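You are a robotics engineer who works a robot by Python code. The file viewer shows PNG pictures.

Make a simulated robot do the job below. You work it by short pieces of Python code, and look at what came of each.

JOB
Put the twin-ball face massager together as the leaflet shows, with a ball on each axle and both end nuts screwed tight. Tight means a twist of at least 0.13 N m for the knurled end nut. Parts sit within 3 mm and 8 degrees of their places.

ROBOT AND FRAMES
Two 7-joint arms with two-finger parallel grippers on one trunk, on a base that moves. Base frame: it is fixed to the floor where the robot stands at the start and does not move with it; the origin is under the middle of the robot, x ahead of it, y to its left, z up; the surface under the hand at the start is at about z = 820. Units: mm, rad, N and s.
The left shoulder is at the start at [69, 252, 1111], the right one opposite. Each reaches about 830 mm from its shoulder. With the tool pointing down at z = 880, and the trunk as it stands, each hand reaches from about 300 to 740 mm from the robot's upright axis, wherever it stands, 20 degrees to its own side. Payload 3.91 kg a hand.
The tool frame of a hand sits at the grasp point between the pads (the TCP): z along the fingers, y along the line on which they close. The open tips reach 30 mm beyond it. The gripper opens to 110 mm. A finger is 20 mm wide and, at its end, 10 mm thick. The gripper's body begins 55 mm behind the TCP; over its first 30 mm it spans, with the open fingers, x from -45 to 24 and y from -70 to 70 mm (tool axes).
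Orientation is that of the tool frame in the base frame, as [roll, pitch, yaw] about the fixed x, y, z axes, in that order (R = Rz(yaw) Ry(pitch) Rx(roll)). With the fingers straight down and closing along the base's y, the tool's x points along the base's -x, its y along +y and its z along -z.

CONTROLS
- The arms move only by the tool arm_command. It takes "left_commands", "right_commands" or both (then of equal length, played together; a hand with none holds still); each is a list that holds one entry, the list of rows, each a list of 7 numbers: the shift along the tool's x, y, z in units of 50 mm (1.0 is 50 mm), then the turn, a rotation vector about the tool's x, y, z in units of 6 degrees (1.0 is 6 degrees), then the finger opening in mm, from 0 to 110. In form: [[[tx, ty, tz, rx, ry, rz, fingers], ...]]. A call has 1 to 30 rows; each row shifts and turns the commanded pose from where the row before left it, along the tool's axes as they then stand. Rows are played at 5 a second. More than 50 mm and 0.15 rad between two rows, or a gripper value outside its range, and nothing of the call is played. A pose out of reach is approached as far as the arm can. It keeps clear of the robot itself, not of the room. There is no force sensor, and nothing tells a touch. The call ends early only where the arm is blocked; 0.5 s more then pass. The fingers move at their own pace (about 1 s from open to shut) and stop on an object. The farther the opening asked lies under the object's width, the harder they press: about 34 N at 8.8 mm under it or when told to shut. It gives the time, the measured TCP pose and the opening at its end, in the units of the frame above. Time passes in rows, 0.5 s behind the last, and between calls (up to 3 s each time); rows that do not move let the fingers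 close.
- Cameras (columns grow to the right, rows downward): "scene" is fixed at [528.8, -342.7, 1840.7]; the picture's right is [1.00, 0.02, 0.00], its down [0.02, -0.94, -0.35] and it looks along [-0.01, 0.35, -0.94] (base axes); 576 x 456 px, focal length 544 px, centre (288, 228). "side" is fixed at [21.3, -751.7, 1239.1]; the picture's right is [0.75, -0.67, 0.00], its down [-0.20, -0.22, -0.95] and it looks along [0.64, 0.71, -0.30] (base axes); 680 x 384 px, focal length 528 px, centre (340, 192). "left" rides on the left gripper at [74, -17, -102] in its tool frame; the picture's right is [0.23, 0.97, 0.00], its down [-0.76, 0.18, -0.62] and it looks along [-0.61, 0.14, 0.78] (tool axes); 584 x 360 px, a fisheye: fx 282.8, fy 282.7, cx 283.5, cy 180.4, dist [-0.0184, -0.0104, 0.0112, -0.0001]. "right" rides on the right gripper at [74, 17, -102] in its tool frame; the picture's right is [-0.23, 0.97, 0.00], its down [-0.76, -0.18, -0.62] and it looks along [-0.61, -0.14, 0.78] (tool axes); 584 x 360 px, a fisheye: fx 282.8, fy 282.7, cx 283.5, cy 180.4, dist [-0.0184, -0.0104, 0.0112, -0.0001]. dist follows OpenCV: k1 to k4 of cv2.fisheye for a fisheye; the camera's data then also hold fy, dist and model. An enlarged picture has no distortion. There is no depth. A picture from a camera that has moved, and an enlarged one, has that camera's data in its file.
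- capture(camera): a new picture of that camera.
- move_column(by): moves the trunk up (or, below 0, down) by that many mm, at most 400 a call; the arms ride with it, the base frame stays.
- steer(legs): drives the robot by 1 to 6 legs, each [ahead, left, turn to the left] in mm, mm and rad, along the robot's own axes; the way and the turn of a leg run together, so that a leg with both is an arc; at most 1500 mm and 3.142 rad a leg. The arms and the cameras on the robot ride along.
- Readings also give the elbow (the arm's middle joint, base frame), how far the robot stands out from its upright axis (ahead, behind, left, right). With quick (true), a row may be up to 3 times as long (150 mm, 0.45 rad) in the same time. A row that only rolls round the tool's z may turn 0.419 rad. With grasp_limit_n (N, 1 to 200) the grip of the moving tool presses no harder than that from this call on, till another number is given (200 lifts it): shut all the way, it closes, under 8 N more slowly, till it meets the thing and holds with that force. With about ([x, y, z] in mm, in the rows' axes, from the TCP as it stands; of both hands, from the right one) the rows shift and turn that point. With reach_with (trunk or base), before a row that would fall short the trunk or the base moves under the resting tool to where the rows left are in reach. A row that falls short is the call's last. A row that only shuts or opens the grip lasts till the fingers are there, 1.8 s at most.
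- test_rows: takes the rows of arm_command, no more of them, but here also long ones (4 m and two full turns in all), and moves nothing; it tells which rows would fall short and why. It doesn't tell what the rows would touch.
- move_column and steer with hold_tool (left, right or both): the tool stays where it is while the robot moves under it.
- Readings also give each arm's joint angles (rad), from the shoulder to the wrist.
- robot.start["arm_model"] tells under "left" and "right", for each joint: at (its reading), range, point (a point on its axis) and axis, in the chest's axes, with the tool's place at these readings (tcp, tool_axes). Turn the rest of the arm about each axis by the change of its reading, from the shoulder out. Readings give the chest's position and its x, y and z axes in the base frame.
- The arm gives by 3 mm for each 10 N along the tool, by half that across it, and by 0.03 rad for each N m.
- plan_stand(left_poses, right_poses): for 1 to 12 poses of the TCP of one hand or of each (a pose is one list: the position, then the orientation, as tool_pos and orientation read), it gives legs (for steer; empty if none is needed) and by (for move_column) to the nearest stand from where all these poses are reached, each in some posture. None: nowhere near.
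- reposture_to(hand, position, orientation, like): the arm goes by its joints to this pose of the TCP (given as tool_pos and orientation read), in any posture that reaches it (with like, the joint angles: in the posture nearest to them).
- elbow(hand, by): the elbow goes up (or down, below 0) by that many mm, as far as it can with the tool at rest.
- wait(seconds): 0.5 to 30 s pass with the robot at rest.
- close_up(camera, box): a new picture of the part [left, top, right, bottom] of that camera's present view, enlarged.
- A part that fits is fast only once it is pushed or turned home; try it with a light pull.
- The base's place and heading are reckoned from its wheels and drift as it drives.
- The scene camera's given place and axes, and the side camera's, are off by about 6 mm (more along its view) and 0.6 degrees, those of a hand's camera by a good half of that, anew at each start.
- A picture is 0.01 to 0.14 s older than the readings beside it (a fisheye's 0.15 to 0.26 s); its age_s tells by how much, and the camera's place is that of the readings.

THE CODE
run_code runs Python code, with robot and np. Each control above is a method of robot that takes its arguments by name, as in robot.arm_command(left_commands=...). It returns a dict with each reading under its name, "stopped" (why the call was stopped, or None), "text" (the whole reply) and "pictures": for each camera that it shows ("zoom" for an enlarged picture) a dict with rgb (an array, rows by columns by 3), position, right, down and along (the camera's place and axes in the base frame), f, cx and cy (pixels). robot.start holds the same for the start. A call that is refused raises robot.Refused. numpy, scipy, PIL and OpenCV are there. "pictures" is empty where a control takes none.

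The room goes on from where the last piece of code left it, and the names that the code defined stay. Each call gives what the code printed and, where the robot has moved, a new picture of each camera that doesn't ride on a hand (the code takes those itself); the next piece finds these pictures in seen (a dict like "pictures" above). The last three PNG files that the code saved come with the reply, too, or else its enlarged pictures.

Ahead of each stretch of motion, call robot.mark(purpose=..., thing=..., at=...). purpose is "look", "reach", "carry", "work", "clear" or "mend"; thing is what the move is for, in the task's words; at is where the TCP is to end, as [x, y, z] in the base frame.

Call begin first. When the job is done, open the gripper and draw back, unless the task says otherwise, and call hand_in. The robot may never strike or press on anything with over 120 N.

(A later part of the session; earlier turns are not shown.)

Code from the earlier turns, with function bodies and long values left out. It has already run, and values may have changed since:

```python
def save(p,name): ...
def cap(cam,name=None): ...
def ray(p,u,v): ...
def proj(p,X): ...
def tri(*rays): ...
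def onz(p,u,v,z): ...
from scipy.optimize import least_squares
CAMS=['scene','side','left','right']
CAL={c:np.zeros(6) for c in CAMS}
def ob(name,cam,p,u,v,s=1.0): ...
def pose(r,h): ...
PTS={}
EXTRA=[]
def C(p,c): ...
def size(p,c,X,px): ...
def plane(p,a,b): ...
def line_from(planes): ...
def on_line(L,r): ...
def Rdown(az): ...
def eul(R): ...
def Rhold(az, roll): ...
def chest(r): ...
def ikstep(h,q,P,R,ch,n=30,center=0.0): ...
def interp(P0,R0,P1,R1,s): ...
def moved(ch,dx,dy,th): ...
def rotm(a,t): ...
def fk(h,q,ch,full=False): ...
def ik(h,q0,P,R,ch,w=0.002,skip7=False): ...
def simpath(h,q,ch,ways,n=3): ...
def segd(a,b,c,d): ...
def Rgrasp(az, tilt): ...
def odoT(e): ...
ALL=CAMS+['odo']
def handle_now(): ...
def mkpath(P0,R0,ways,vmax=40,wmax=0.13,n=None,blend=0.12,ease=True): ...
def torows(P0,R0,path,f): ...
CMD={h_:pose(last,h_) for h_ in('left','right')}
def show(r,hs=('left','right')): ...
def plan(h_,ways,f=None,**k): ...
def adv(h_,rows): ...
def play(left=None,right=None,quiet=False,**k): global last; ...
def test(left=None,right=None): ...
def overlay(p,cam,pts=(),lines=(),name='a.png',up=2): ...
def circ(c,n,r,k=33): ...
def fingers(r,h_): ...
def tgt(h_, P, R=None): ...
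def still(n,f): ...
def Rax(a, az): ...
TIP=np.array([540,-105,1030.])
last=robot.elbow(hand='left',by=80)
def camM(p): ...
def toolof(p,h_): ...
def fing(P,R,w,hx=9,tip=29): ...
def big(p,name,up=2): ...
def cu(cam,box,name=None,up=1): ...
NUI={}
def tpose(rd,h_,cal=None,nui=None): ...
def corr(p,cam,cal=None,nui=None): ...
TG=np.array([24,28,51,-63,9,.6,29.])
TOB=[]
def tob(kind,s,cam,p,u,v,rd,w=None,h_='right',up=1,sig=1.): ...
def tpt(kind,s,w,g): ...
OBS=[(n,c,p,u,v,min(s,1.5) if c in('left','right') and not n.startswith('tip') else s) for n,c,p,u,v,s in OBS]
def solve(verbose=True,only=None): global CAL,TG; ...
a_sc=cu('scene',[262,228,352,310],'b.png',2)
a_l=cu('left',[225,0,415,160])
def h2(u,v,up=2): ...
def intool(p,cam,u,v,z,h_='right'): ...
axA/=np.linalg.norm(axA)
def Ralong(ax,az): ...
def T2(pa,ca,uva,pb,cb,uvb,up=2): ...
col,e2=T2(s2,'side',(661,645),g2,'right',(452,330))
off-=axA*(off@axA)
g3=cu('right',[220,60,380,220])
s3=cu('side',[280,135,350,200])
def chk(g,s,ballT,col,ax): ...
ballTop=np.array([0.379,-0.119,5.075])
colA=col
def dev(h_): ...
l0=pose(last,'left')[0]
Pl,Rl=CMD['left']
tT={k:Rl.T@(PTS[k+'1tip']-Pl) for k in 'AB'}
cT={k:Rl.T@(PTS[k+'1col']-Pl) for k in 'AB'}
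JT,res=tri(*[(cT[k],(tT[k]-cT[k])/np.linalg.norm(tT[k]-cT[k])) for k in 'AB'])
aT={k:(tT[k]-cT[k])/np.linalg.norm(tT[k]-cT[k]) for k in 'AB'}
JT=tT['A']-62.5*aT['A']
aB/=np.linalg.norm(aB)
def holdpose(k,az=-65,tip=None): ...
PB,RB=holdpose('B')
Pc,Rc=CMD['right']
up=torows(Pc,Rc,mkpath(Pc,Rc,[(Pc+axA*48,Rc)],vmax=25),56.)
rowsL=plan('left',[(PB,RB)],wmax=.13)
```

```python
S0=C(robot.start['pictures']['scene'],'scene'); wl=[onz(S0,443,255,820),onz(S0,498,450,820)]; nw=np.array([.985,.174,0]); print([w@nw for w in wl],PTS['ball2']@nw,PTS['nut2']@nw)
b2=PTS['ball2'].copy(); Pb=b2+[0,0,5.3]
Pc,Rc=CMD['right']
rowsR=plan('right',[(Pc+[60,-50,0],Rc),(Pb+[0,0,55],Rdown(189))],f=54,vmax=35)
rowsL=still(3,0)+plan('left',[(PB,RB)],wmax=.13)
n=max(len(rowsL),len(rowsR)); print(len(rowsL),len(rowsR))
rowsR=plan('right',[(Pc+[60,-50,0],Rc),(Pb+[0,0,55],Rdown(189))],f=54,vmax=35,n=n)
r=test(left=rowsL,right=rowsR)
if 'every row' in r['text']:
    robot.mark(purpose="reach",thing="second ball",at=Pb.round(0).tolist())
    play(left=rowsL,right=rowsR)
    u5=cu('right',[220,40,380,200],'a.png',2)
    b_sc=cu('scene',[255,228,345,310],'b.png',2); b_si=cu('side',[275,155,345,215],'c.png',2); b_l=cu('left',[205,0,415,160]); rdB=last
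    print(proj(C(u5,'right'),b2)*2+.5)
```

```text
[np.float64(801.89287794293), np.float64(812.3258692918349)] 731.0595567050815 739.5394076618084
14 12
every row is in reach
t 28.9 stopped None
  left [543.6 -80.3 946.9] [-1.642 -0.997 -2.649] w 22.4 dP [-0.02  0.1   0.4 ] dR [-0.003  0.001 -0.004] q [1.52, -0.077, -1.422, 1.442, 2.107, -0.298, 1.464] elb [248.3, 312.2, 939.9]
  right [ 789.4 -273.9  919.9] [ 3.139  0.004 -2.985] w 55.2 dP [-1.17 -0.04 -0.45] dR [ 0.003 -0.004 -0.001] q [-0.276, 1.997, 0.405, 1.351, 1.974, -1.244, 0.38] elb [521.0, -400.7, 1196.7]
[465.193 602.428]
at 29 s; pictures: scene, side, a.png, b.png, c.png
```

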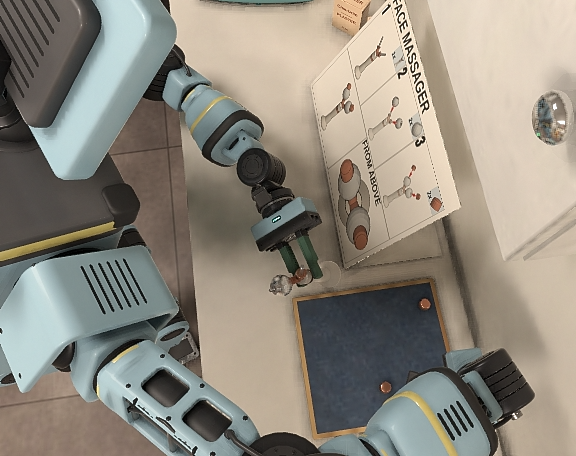

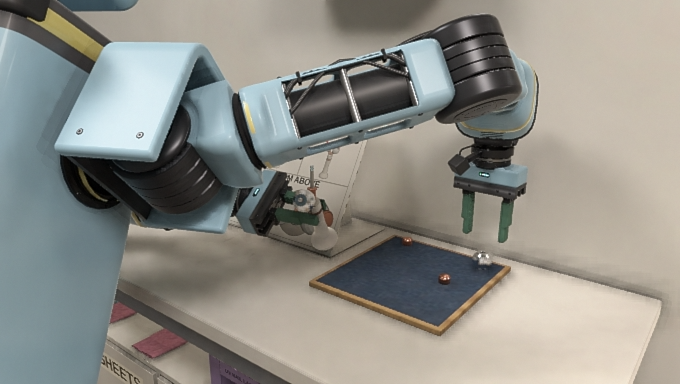

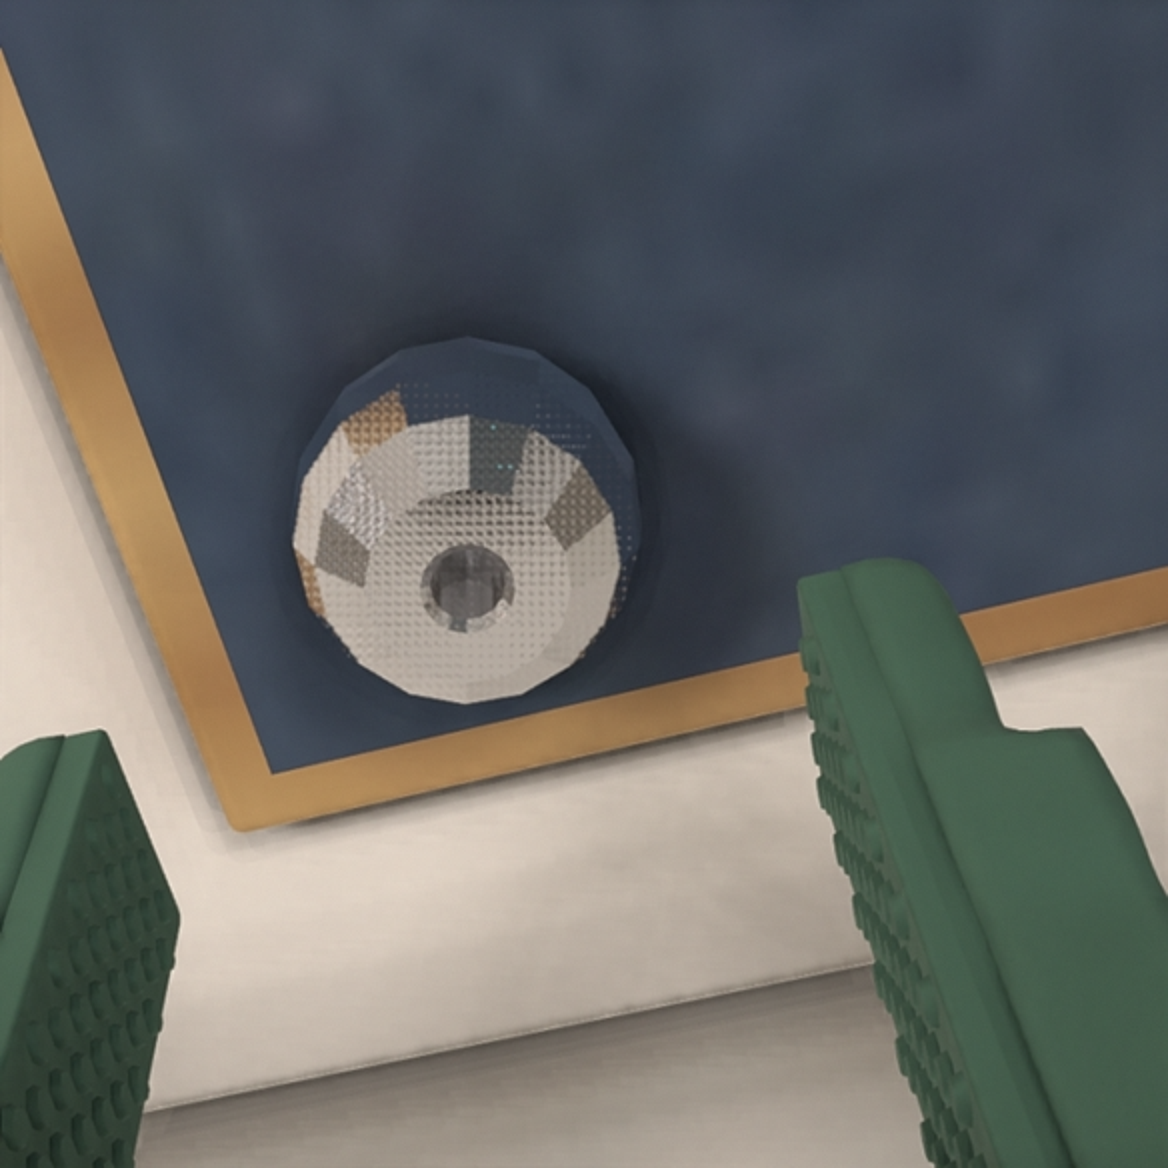

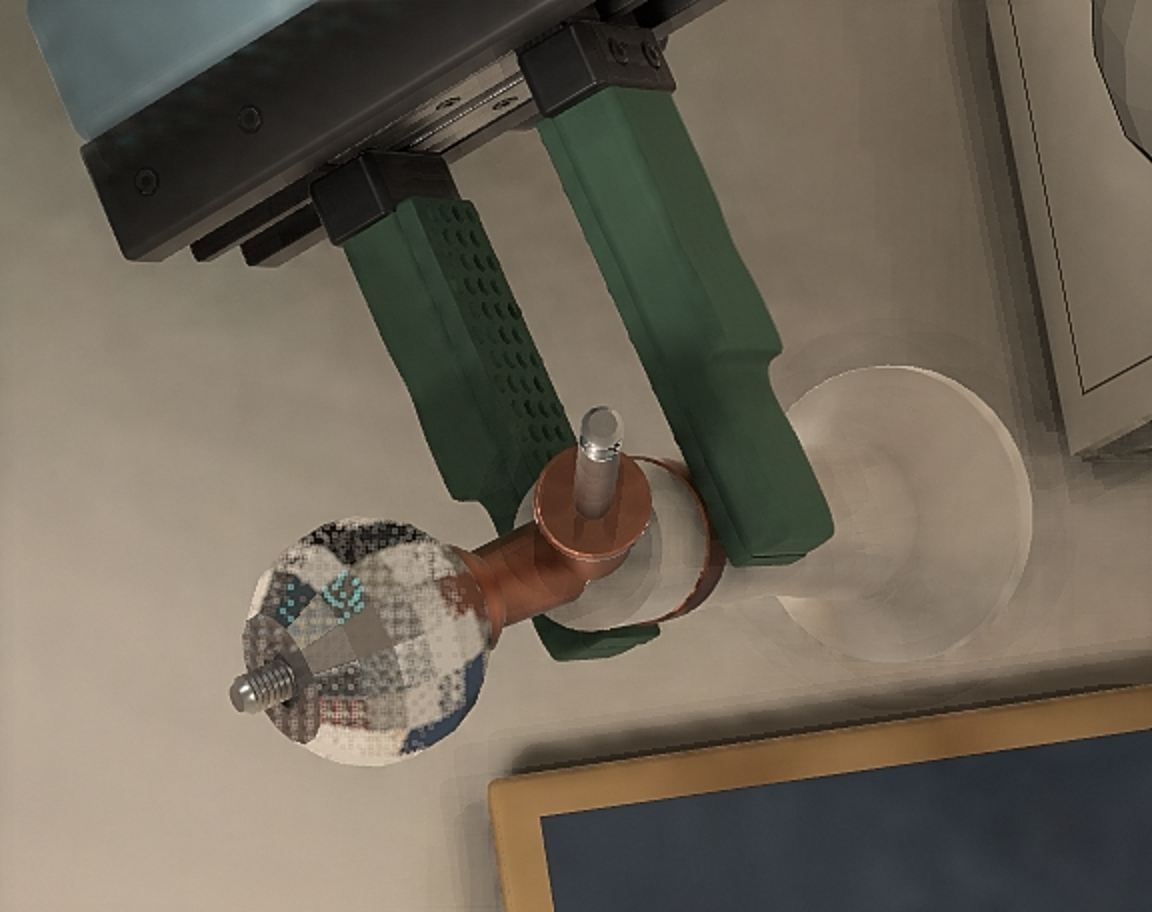

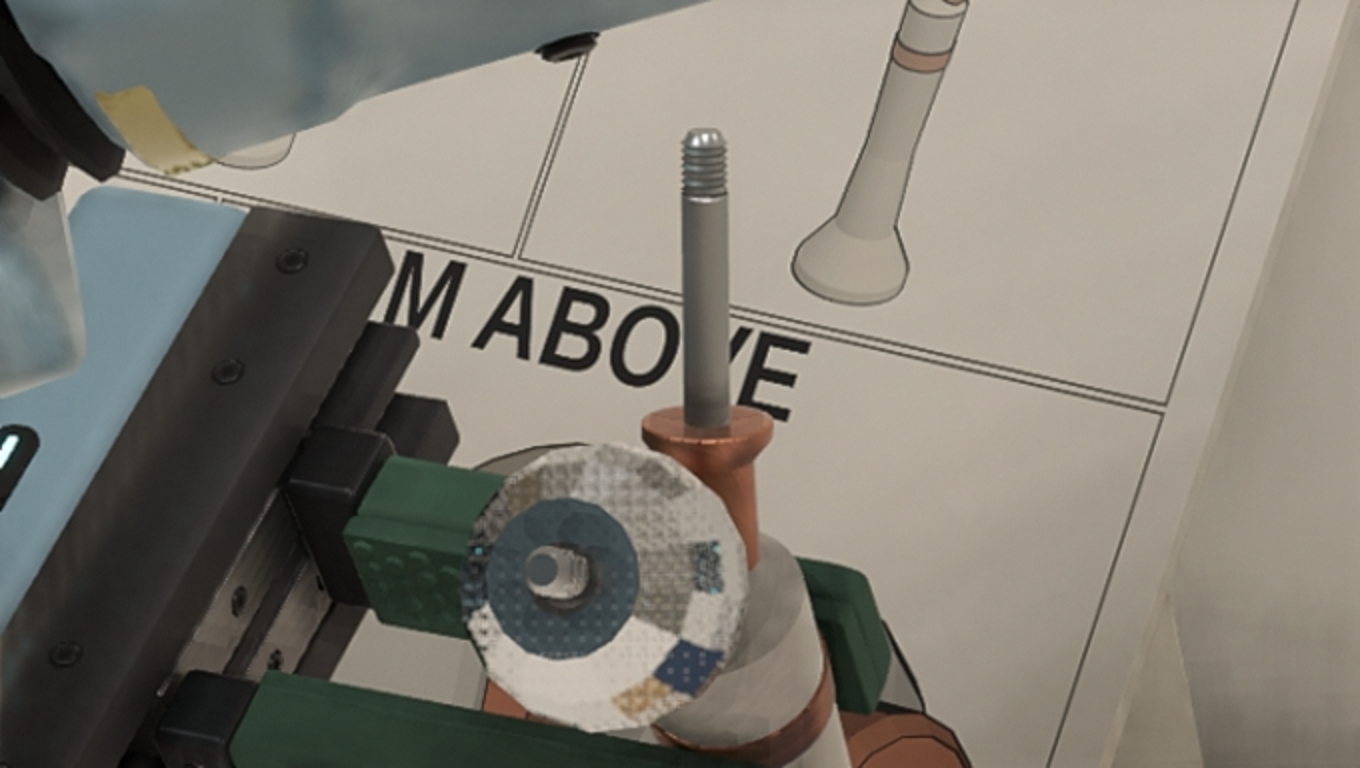

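```python
ob('ball2','right',u5,*h2(468,588),1.2); ob('T3','right',u5,*h2(272,773),1.2)
ob('B2tip','scene',b_sc,*h2(601,423),.7); ob('B2col','scene',b_sc,*h2(594,501),.7)
ob('B2tip','side',b_si,*h2(704,132),.7); ob('B2col','side',b_si,*h2(707,424),.7)
ob('A2tip','scene',b_sc,*h2(241,694),1); ob('A2tip','side',b_si,*h2(543,568),.7)
for k,s,uv in(('so',1,(147,181)),('si',1,(249,118))): tob(k,s,'scene',b_sc,*uv,rdB,22,'left',up=2,sig=.7)
for k,s,uv in(('so',-1,(292,260)),('si',-1,(228,371)),('si',1,(65,653))): tob(k,s,'side',b_si,*uv,rdB,22,'left',up=2,sig=.7)
import inspect
SIGN=np.array([.6,.6,.6,.002,.002,.002])
def solve(verbose=True,only=None):
    global CAL,TG
    names=sorted({o[0] for o in OBS}); n0=6*len(ALL)
    keys=sorted({(o[2]['rd']['time_s'],o[1]) for o in OBS if o[1] in('left','right')}|{(t[6]['time_s'],t[8]) for t in TOB})
    x0=[CAL[c] for c in ALL]
    for n in names:
        x0.append(PTS[n] if n in PTS else tri(*[ray(corr(o[2],o[1]),o[3],o[4]) for o in OBS if o[0]==n])[0])
    n1=n0+3*len(names)
    x0+= [NUI.get(k,np.zeros(6)) for k in keys]+[TG]
    x0=np.concatenate(x0)
    def un(x):
        return {c:x[6*i:6*i+6] for i,c in enumerate(ALL)},{n:x[n0+3*i:n0+3+3*i] for i,n in enumerate(names)},{k:x[n1+6*i:n1+6*i+6] for i,k in enumerate(keys)},x[-7:]
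    def f(x):
        cal,pts,nui,g=un(x); r=[]; cache={}
        def cc(p,c):
            if id(p) not in cache: cache[id(p)]=corr(p,c,cal,nui)
            return cache[id(p)]
        for n,c,p,u,v,s in OBS: r+=list((proj(cc(p,c),pts[n])-[u,v])/s)
        for k,s,c,p,u,v,rd,w,h_,sg in TOB:
            P,R=tpose(rd,h_,cal,nui); r+=list((proj(cc(p,c),P+R@tpt(k,s,w,g))-[u,v])/sg)
        for c in CAMS:
            k=1 if c in('scene','side') else .55
            r+=list(cal[c][:3]/(np.array([4,4,7])*k))+list(cal[c][3:]/(np.radians(.45)*k))
        r+=list(cal['odo']/[4,4,.3,.01,1,1])
        for k in keys: r+=list(nui[k]/SIGN)
        r+=[(g[6]-29.5)/.7,(g[0]-24)/1.]
        for e in EXTRA: r+=list(e(pts))
        return np.array(r)
    s=least_squares(f,x0,x_scale='jac',max_nfev=8)
    CAL,pts,nui,TG=un(s.x); PTS.update(pts); NUI.update(nui)
    if verbose:
        for i,n in enumerate(names):
            if only is None or n in only: print(n,pts[n].round(2),[ (o[1][:2],(proj(corr(o[2],o[1]),pts[n])-[o[3],o[4]]).round(1).tolist()) for o in OBS if o[0]==n])
        print('right cal',CAL['right'][:3],np.degrees(CAL['right'][3:]),'TG',TG,'cost',s.cost)
solve(only=['ball2','B2tip','B2col','A2tip','nut1','nut2'])
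axB=PTS['B2tip']-PTS['B2col']; print(np.linalg.norm(axB)); axB/=np.linalg.norm(axB); print(np.degrees(np.arctan2(axB[:2],axB[2])))
P,R=tpose(last,'right'); print('true-cmd',P-CMD['right'][0])
Pb=PTS['ball2']+[0,0,5.3]-(P-CMD['right'][0])*.5
play(right=plan('right',[(Pb,Rdown(189))],f=50,vmax=22))
u6=cu('right',[220,80,380,240],'a.png',2); s6=cu('side',[450,205,520,278],'b.png',2)
```

```text
A2tip [ 490.57 -133.83  990.09] [('sc', [0.1, 0.1]), ('si', [-0.0, -0.0])]
B2col [ 539.8  -104.04  991.26] [('sc', [-0.3, -0.3]), ('si', [0.4, 0.1])]
B2tip [ 540.21 -103.62 1029.57] [('sc', [0.3, 0.3]), ('si', [-0.3, -0.1])]
ball2 [ 789.64 -273.59  860.17] [('sc', [-0.0, 0.0]), ('si', [-0.4, -0.8]), ('ri', [-0.5, 1.1]), ('le', [-0.3, 3.7]), ('ri', [0.0, 0.7])]
nut1 [ 693.58 -264.25  842.47] [('sc', [0.1, 0.5]), ('si', [-0.1, 0.4]), ('ri', [0.5, 0.0]), ('le', [-0.6, 1.5]), ('ri', [0.3, -0.6]), ('le', [0.4, -0.1])]
nut2 [ 770.11 -114.06  842.5 ] [('sc', [0.4, 0.0]), ('si', [-0.5, 0.4]), ('ri', [-0.6, 0.2])]
right cal [-1.647  0.361 -0.582] [-0.193  0.061  0.14 ] TG [ 23.209  25.153  45.866 -64.994   9.573   0.749  28.773] cost 39.71603787416909
38.30769157644323
[0.602 0.629]
true-cmd [-0.684 -0.121 -0.264]
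t 30.2 stopped None
  left [543.8 -80.4 947.1] [-1.642 -0.999 -2.649] w 22.4 dP [0.18 0.   0.6 ] dR [-0.004  0.003 -0.004] q [1.522, -0.077, -1.422, 1.44, 2.108, -0.3, 1.466] elb [247.3, 311.7, 941.6]
  right [ 790.8 -273.   865. ] [ 3.141 -0.001 -2.986] w 49.5 dP [ 0.82  0.52 -0.6 ] dR [ 0.     0.001 -0.002] q [-0.431, 2.012, 0.421, 1.332, 1.995, -1.114, 0.372] elb [532.1, -391.3, 1179.2]
at 30 s; pictures: scene, side, a.png, b.png
```

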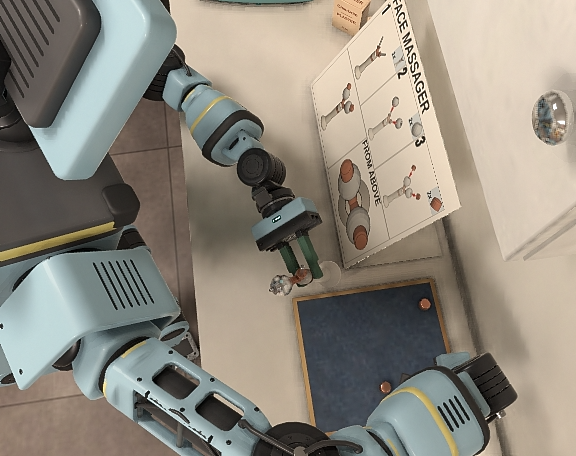

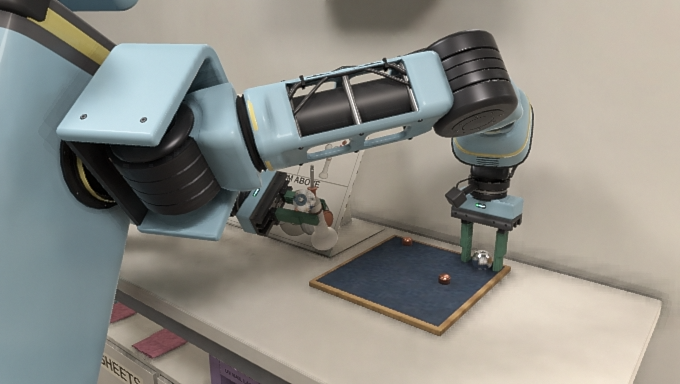

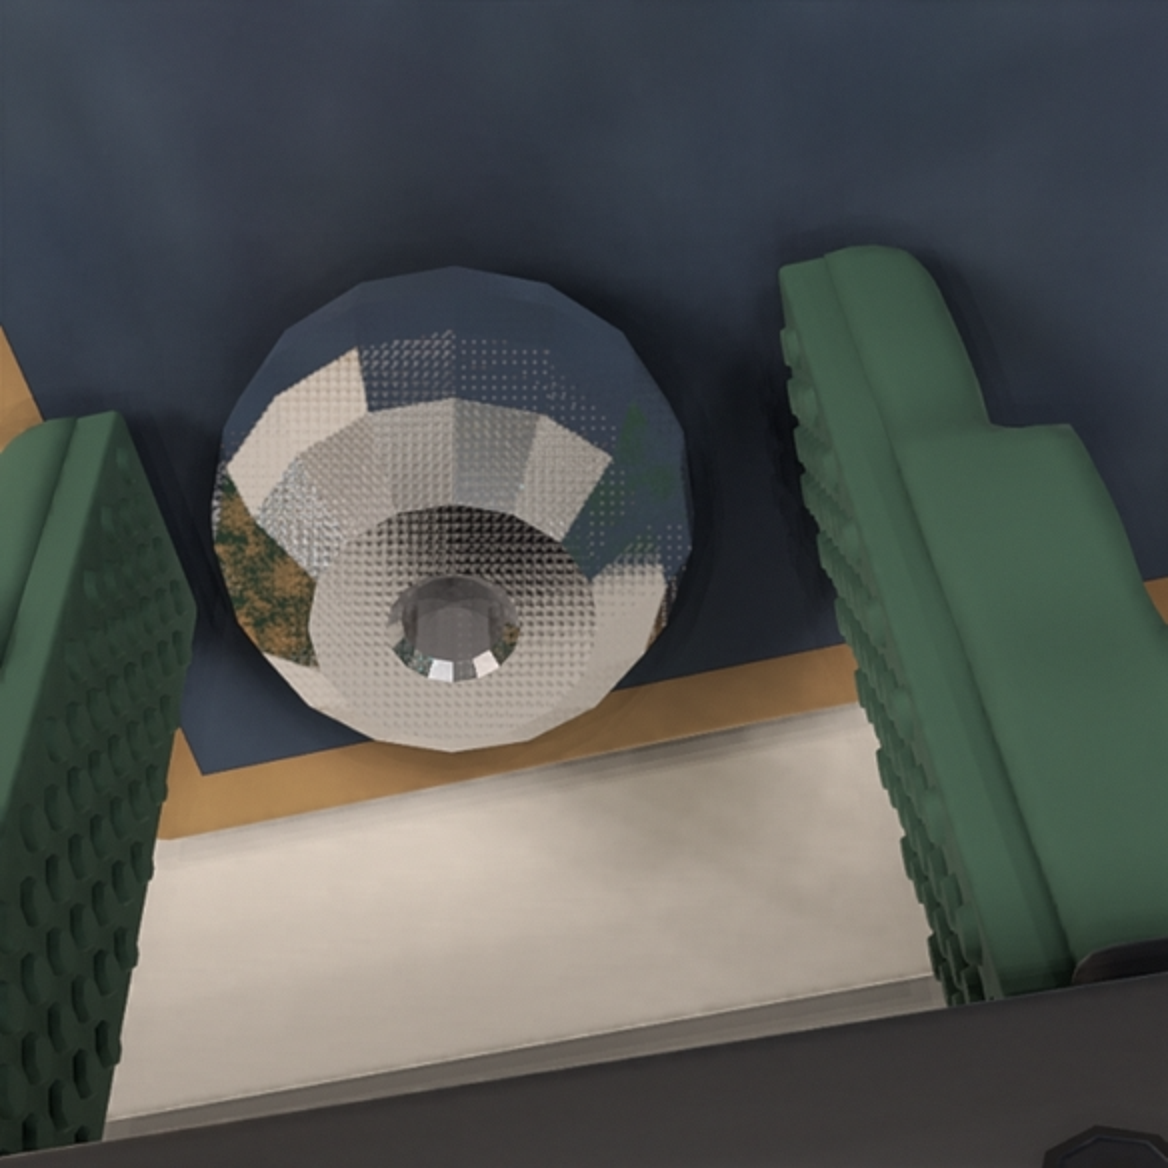

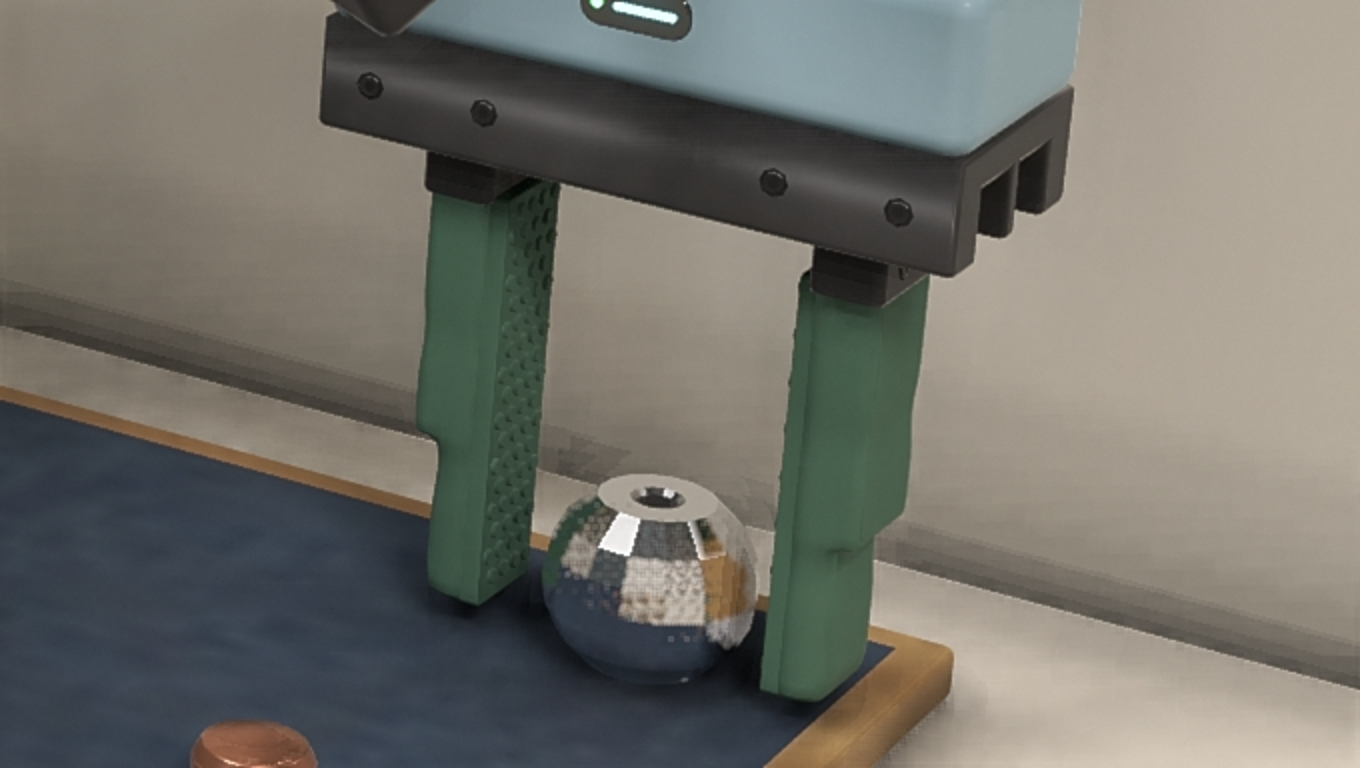

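```python
for k,s,uv in(('so',1,(370,85)),('si',1,(483,112)),('si',-1,(773,182)),('so',-1,(899,212))): tob(k,s,'side',s6,*uv,last,50,up=2,sig=.7)
ob('ball2','right',u6,*h2(453,629),1.2); ob('T3','right',u6,*h2(202,774),1.2); ob('ball2','side',s6,*h2(657,497),.8)
solve(only=['ball2','nut1','nut2','B2tip','B2col'])
P,R=tpose(last,'right'); e=R.T@(PTS['ball2']-P); print('in tool',e)
Pc,Rc=CMD['right']
play(right=torows(Pc,Rc,[(Pc+Rc@[e[0],e[1],0],Rc)],50.)+still(1,50)+still(1,0)+still(1,0))
g5=cu('right',[220,80,380,240],'c.png')
if 32<last['right_width']<36.5:
    axB=PTS['B2tip']-PTS['B2col']; axB/=np.linalg.norm(axB)
    Rr=Ralong(axB,185); Ph=PTS['B2tip']+axB*10-Rr@[0,0,e[2]+30.3]+[.55,-1.3,0]
    Pc,Rc=CMD['right']
    rows=plan('right',[(Pc+[-5,0,50],Rc),([660,-190,1050],Rr),(Ph+[25,-16,12],Rr),(Ph,Rr)],f=0,vmax=35,blend=.1)
    r=test(right=rows)
    if 'every row' in r['text']:
        robot.mark(purpose="carry",thing="second ball",at=(Ph-axB*48).round(0).tolist())
        play(right=rows)
        g6=cu('right',[220,60,380,220],'a.png',2); s7=cu('side',[280,130,350,200],'b.png',2)
```

```text
B2col [ 539.82 -104.13  991.3 ] [('sc', [-0.3, -0.3]), ('si', [0.4, 0.1])]
B2tip [ 540.2  -103.7  1029.61] [('sc', [0.3, 0.3]), ('si', [-0.3, -0.1])]
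ball2 [ 789.88 -273.81  860.28] [('sc', [0.0, 0.1]), ('si', [-0.2, -0.6]), ('ri', [-0.6, 1.1]), ('le', [-0.3, 3.6]), ('ri', [-0.1, 0.9]), ('ri', [0.4, -0.6]), ('si', [0.3, -0.3])]
nut1 [ 693.72 -264.44  842.57] [('sc', [0.1, 0.4]), ('si', [-0.2, 0.4]), ('ri', [0.5, 0.0]), ('le', [-0.5, 1.5]), ('ri', [0.3, -0.6]), ('le', [0.5, -0.2])]
nut2 [ 770.32 -114.18  842.6 ] [('sc', [0.4, -0.0]), ('si', [-0.5, 0.4]), ('ri', [-0.6, 0.3])]
right cal [-1.629  0.293 -0.652] [-0.213  0.054  0.142] TG [ 23.216  25.19   45.934 -64.972   9.579   0.77   28.818] cost 42.320848030458734
in tool [ 0.545 -1.177  4.222]
t 31.6 stopped None
  left [543.8 -80.4 947. ] [-1.642 -0.999 -2.649] w 22.4 dP [0.18 0.   0.5 ] dR [-0.004  0.003 -0.004] q [1.522, -0.077, -1.422, 1.44, 2.108, -0.3, 1.466] elb [247.3, 311.7, 941.6]
  right [ 788.8 -274.3  863.8] [ 3.141 -0.001 -2.986] w 33.1 dP [-0.83  0.47 -1.8 ] dR [ 0.     0.001 -0.002] q [-0.428, 2.009, 0.421, 1.332, 1.993, -1.115, 0.368] elb [532.8, -391.3, 1178.1]
every row is in reach
t 34.7 stopped None
  left [543.8 -80.6 947. ] [-1.642 -0.999 -2.649] w 22.4 dP [ 0.18 -0.2   0.5 ] dR [-0.004  0.003 -0.004] q [1.522, -0.077, -1.422, 1.44, 2.108, -0.3, 1.466] elb [247.3, 311.7, 941.6]
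  right [ 540.8 -105.5 1074. ] [-3.134 -0.012 -3.05 ] w 33.1 dP [-0.4  -1.   -0.13] dR [0.003 0.001 0.004] q [0.251, 2.182, 0.531, 2.194, 2.182, -1.405, 1.295] elb [461.2, -401.8, 1301.1]
at 35 s; pictures: scene, side, c.png, a.png, b.png
```

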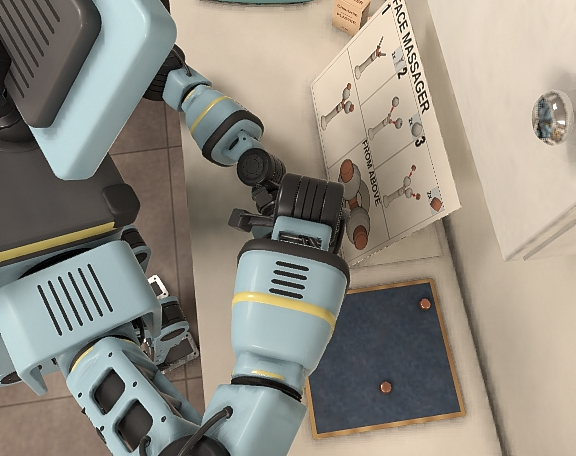

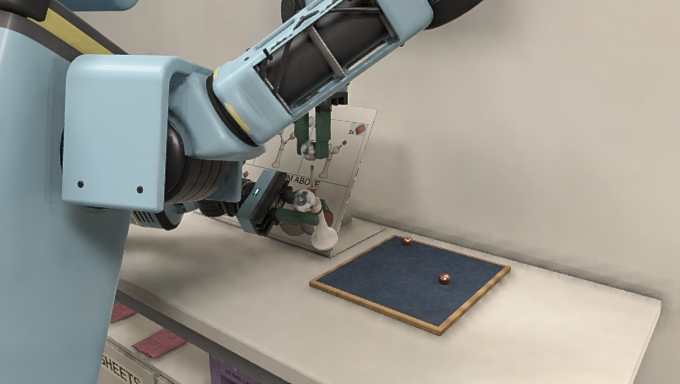

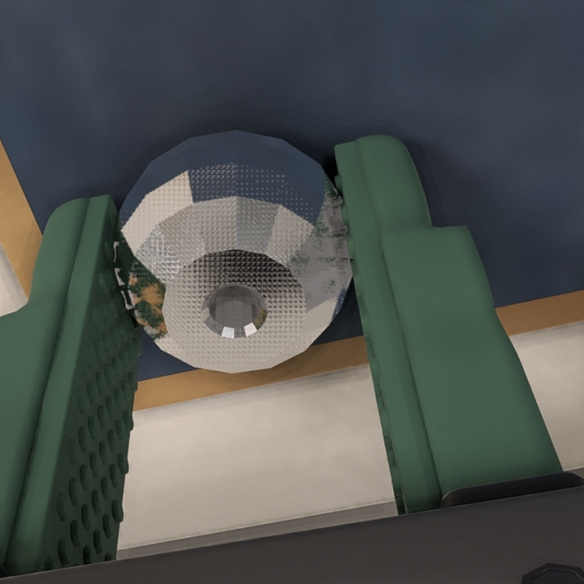

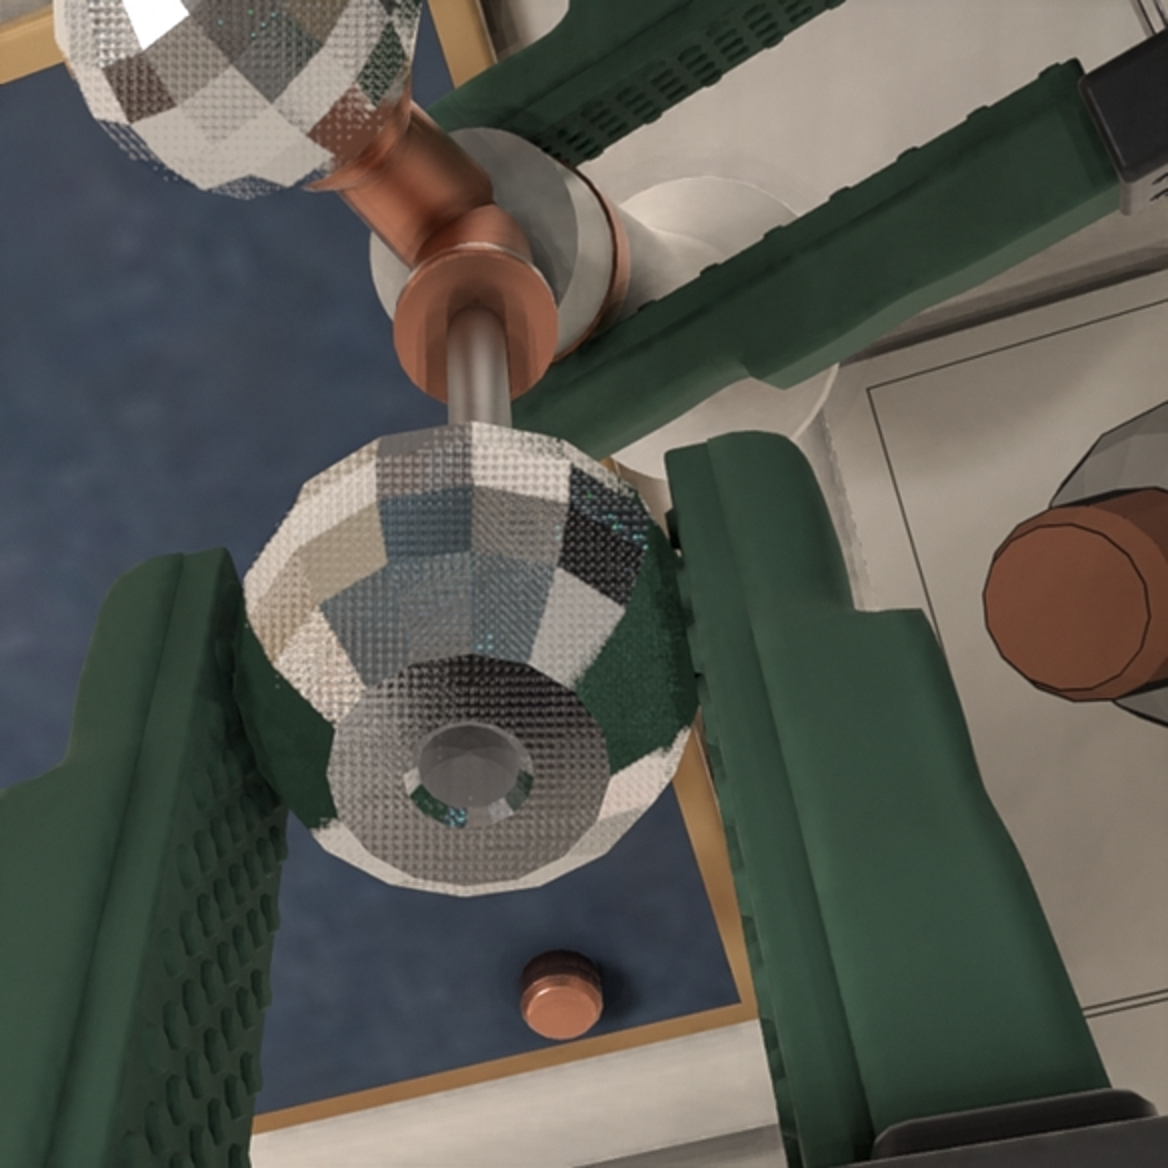

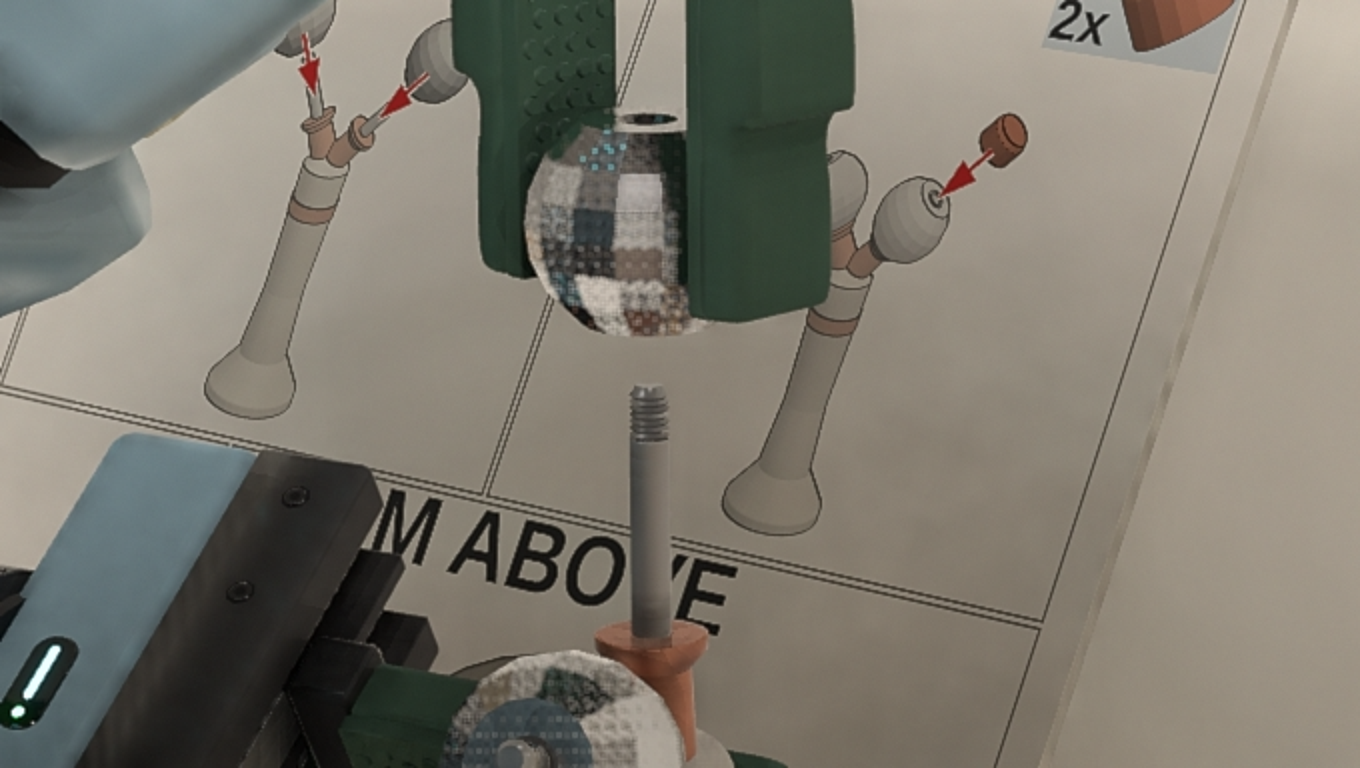

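```python
bt,e1=T2(s7,'side',(649,119),g6,'right',(468,776)); col,e2=T2(s7,'side',(652,638),g6,'right',(475,327))
P,R=tpose(last,'right')
print('ball top',bt,e1,'in tool',R.T@(bt-P)); print('collar',col,e2,PTS['B2col'])
print('tip side',h2(648,387),proj(C(s7,'side'),col+axB*38.3))
tip=col+axB*38.3; bb=bt+R[:,2]*30.3
off=(tip-bb); off-=axB*(off@axB); gap=(bb-tip)@axB; print('offset',off,'gap',gap)
overlay(g6,'right',[bt,col],[circ(bt,R[:,2],9.8),circ(col,axB,8.5),np.array([col,tip+axB*45])],'a.png')
```

```text
ball top [ 540.026 -105.738 1070.035] [0.06, 0.06] in tool [ 0.745 -0.136  3.975]
collar [ 538.962 -105.292  991.552] [0.44, 0.44] [ 539.821 -104.128  991.298]
tip side (323.75, 193.25) [322.495 193.896]
offset [-0.242  1.246 -0.012] gap 9.880389213310165
at 35 s; pictures: a.png
```

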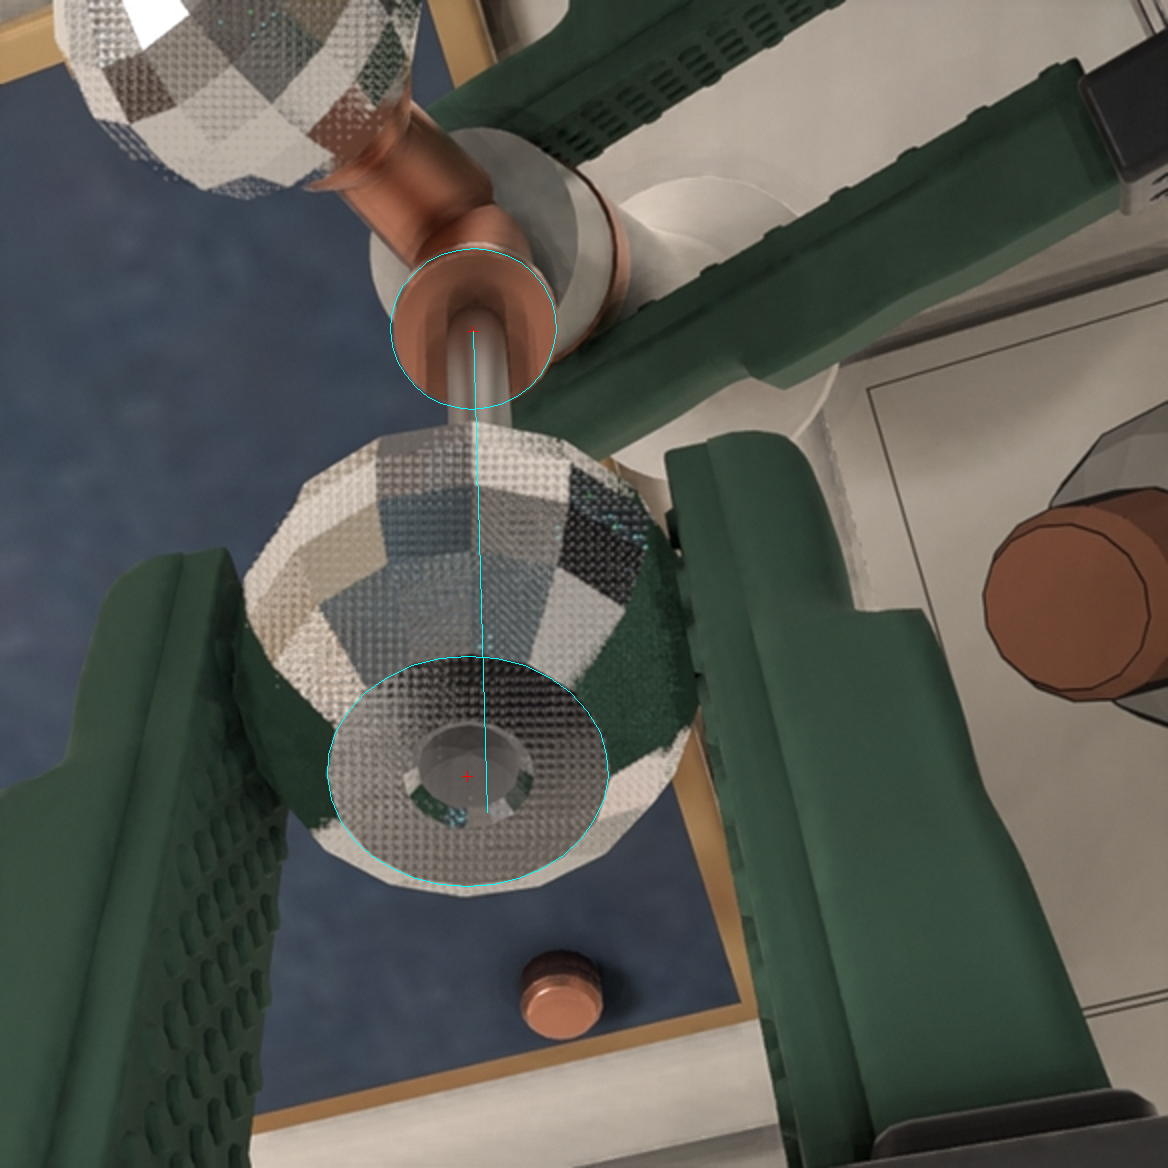

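```python
Pc,Rc=CMD['right']; l0=pose(last,'left')[0]; o=np.array([.1,1.25,0])
path=[(Pc+o*a-axB*d,Rc) for a,d in((.6,2.5),(1,6),(1,9),(1,12),(1,15.5),(1,19))]
play(right=torows(Pc,Rc,path,0.))
if dev('right')[2]<2.2 and pose(last,'left')[0][2]-l0[2]>-1.8:
    Pc,Rc=CMD['right']
    play(right=plan('right',[(Pc-axB*(gap+38.3+.4-19),Rc)],vmax=8))
g7=cu('right',[220,60,380,220],'a.png'); s8=cu('side',[280,150,350,215],'b.png',2)
```

```text
t 36.1 stopped None
  left [543.8 -80.4 946.9] [-1.642 -0.999 -2.649] w 22.4 dP [0.18 0.   0.4 ] dR [-0.004  0.003 -0.004] q [1.52, -0.077, -1.422, 1.44, 2.108, -0.3, 1.464] elb [247.3, 311.7, 941.6]
  right [ 541.2 -103.8 1055.2] [-3.132 -0.01  -3.048] w 33.1 dP [ 0.09 -0.34  0.07] dR [ 0.001 -0.001  0.006] q [0.22, 2.178, 0.51, 2.224, 2.138, -1.358, 1.314] elb [468.9, -398.4, 1297.6]
t 37.6 stopped None
  left [543.5 -80.  946.4] [-1.645 -0.999 -2.647] w 22.4 dP [-0.12  0.4  -0.1 ] dR [-0.002  0.004 -0.004] q [1.52, -0.077, -1.422, 1.44, 2.107, -0.302, 1.463] elb [244.2, 312.0, 941.3]
  right [ 541.  -103.8 1025.6] [-3.132 -0.012 -3.048] w 33.1 dP [ 0.19 -0.01  0.05] dR [0.001 0.001 0.006] q [0.175, 2.169, 0.476, 2.262, 2.073, -1.29, 1.342] elb [478.0, -392.2, 1289.4]
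at 38 s; pictures: scene, side, a.png, b.png
```

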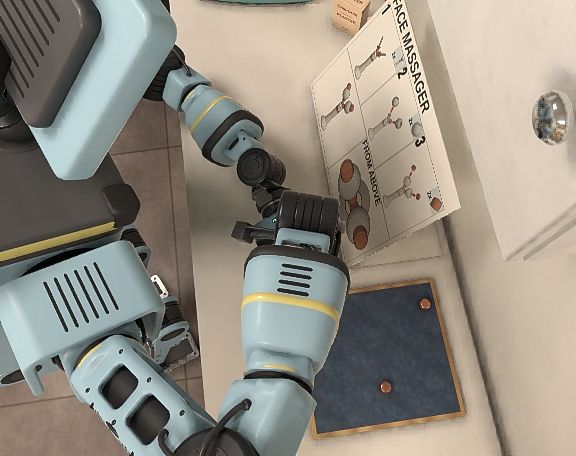

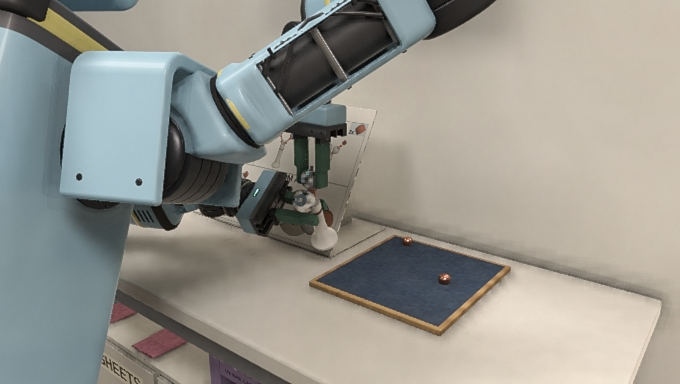

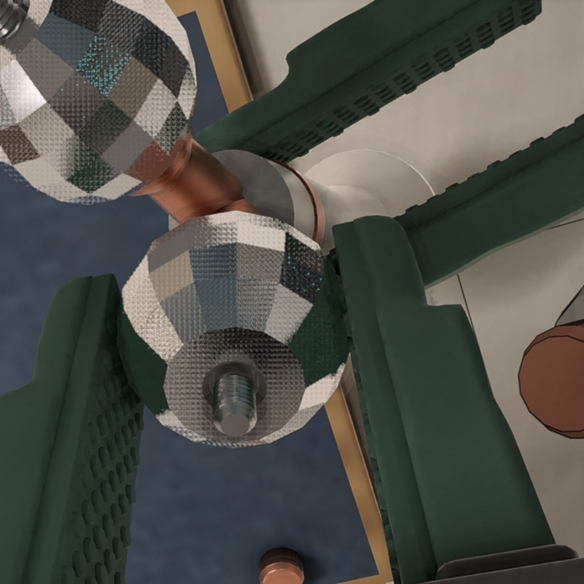

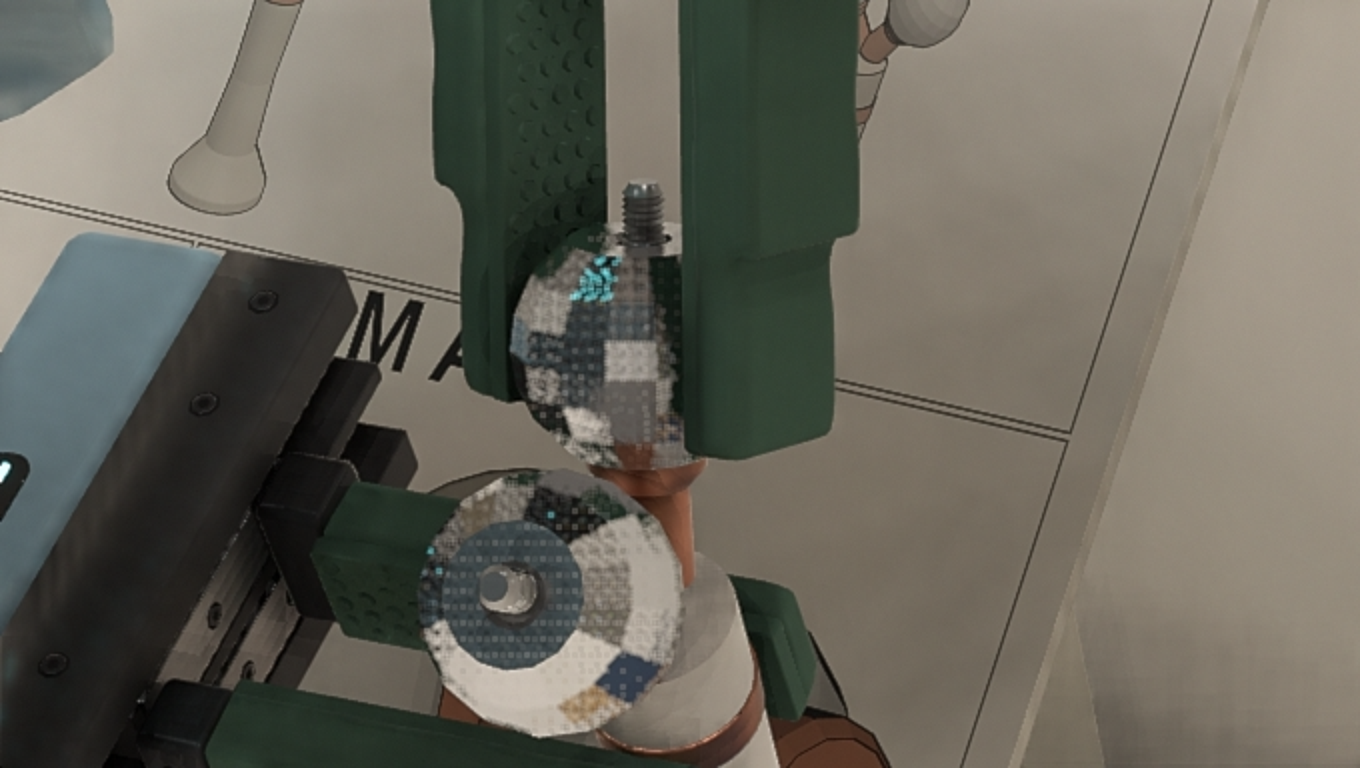

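```python
Pc,Rc=CMD['right']; seatB=(Pc.copy(),Rc.copy())
robot.mark(purpose="clear",thing="second ball",at=(Pc+axB*48).round(0).tolist())
play(right=still(1,54)+torows(Pc,Rc,mkpath(Pc,Rc,[(Pc+axB*48,Rc)],vmax=25),54.))
def roll(tot,f,dz=0,step=.41,ease=True):
    n=int(np.ceil(abs(tot)/step+(1 if ease else 0)))
    w=np.ones(n)
    if ease and n>2: w[0]=w[-1]=.5
    w/=w.sum()
    return [[0,0,float(dz*x/50),0,0,float(np.degrees(tot*x)/6),float(f)] for x in w]
dn=[[0,0,18/50,0,0,0,54.]]
_=test(right=dn+roll(-4.2,54))
_=test(right=dn+roll(1.65,54))
_=test(right=dn+roll(-4.1,54)+roll(5.6,54,dz=1))
```

```text
t 39.7 stopped None
  left [543.3 -80.5 946.5] [-1.642 -1.    -2.647] w 22.4 dP [-0.32 -0.1  -0.  ] dR [-0.004  0.004 -0.002] q [1.522, -0.077, -1.422, 1.44, 2.108, -0.3, 1.466] elb [246.8, 309.3, 941.3]
  right [ 540.6 -103.8 1073.8] [-3.134 -0.012 -3.048] w 54.2 dP [-0.69 -0.54  0.25] dR [0.003 0.001 0.006] q [0.25, 2.19, 0.527, 2.194, 2.183, -1.395, 1.295] elb [464.9, -396.2, 1302.1]
every row is in reach
every row is in reach
every row is in reach
at 40 s; pictures: scene, side
```

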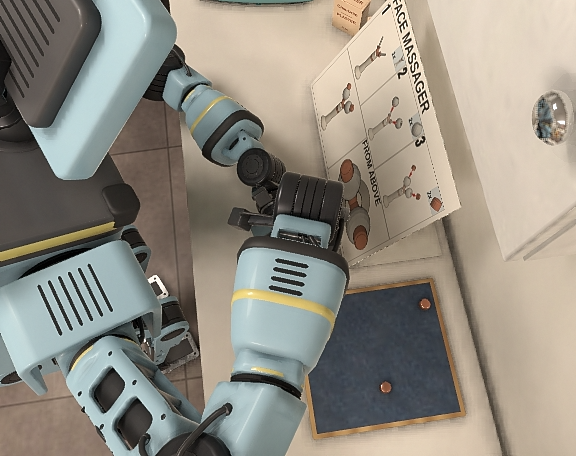

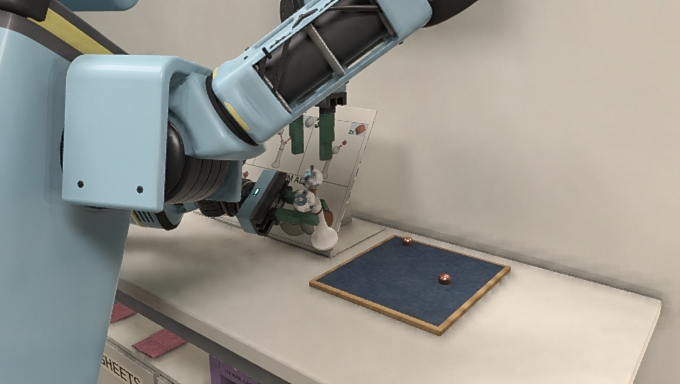

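```python
Pc,Rc=CMD['right']; Pn=PTS['nut1']*[1,1,0]+[0,0,862.0]
Rn=Rdown(280)
rows=plan('right',[(Pc+[55,-60,0],interp(Pc,Rc,Pn,Rn,.3)[1]),(Pn+[0,0,45],Rn)],f=36,vmax=35,wmax=.14); print(len(rows))
r=test(right=rows)
if 'every row' in r['text']:
    robot.mark(purpose="reach",thing="end nut",at=Pn.round(0).tolist())
    play(right=rows)
    n1=cu('right',[235,50,355,190],'a.png',2); ns1=cu('side',[410,215,480,295],'b.png',2)
    c_sc=cu('scene',[255,228,345,310],'c.png',2); c_si=cu('side',[275,155,345,215]); rdC=last
    print(proj(C(n1,'right'),PTS['nut1'])*2+.5)
```

```text
14
every row is in reach
t 43.1 stopped None
  left [543.4 -80.3 946.5] [-1.642 -1.    -2.647] w 22.4 dP [-0.22  0.1  -0.  ] dR [-0.004  0.004 -0.002] q [1.522, -0.077, -1.422, 1.44, 2.108, -0.3, 1.466] elb [246.8, 309.3, 941.3]
  right [ 694.5 -263.1  906.4] [-3.14  -0.001 -1.39 ] w 36.5 dP [ 0.78  1.34 -0.6 ] dR [-0.001 -0.002  0.006] q [0.108, 1.669, 0.279, 1.815, 1.63, -1.431, -0.897] elb [468.6, -475.5, 1135.7]
[506.702 536.637]
at 43 s; pictures: scene, side, a.png, b.png, c.png
```

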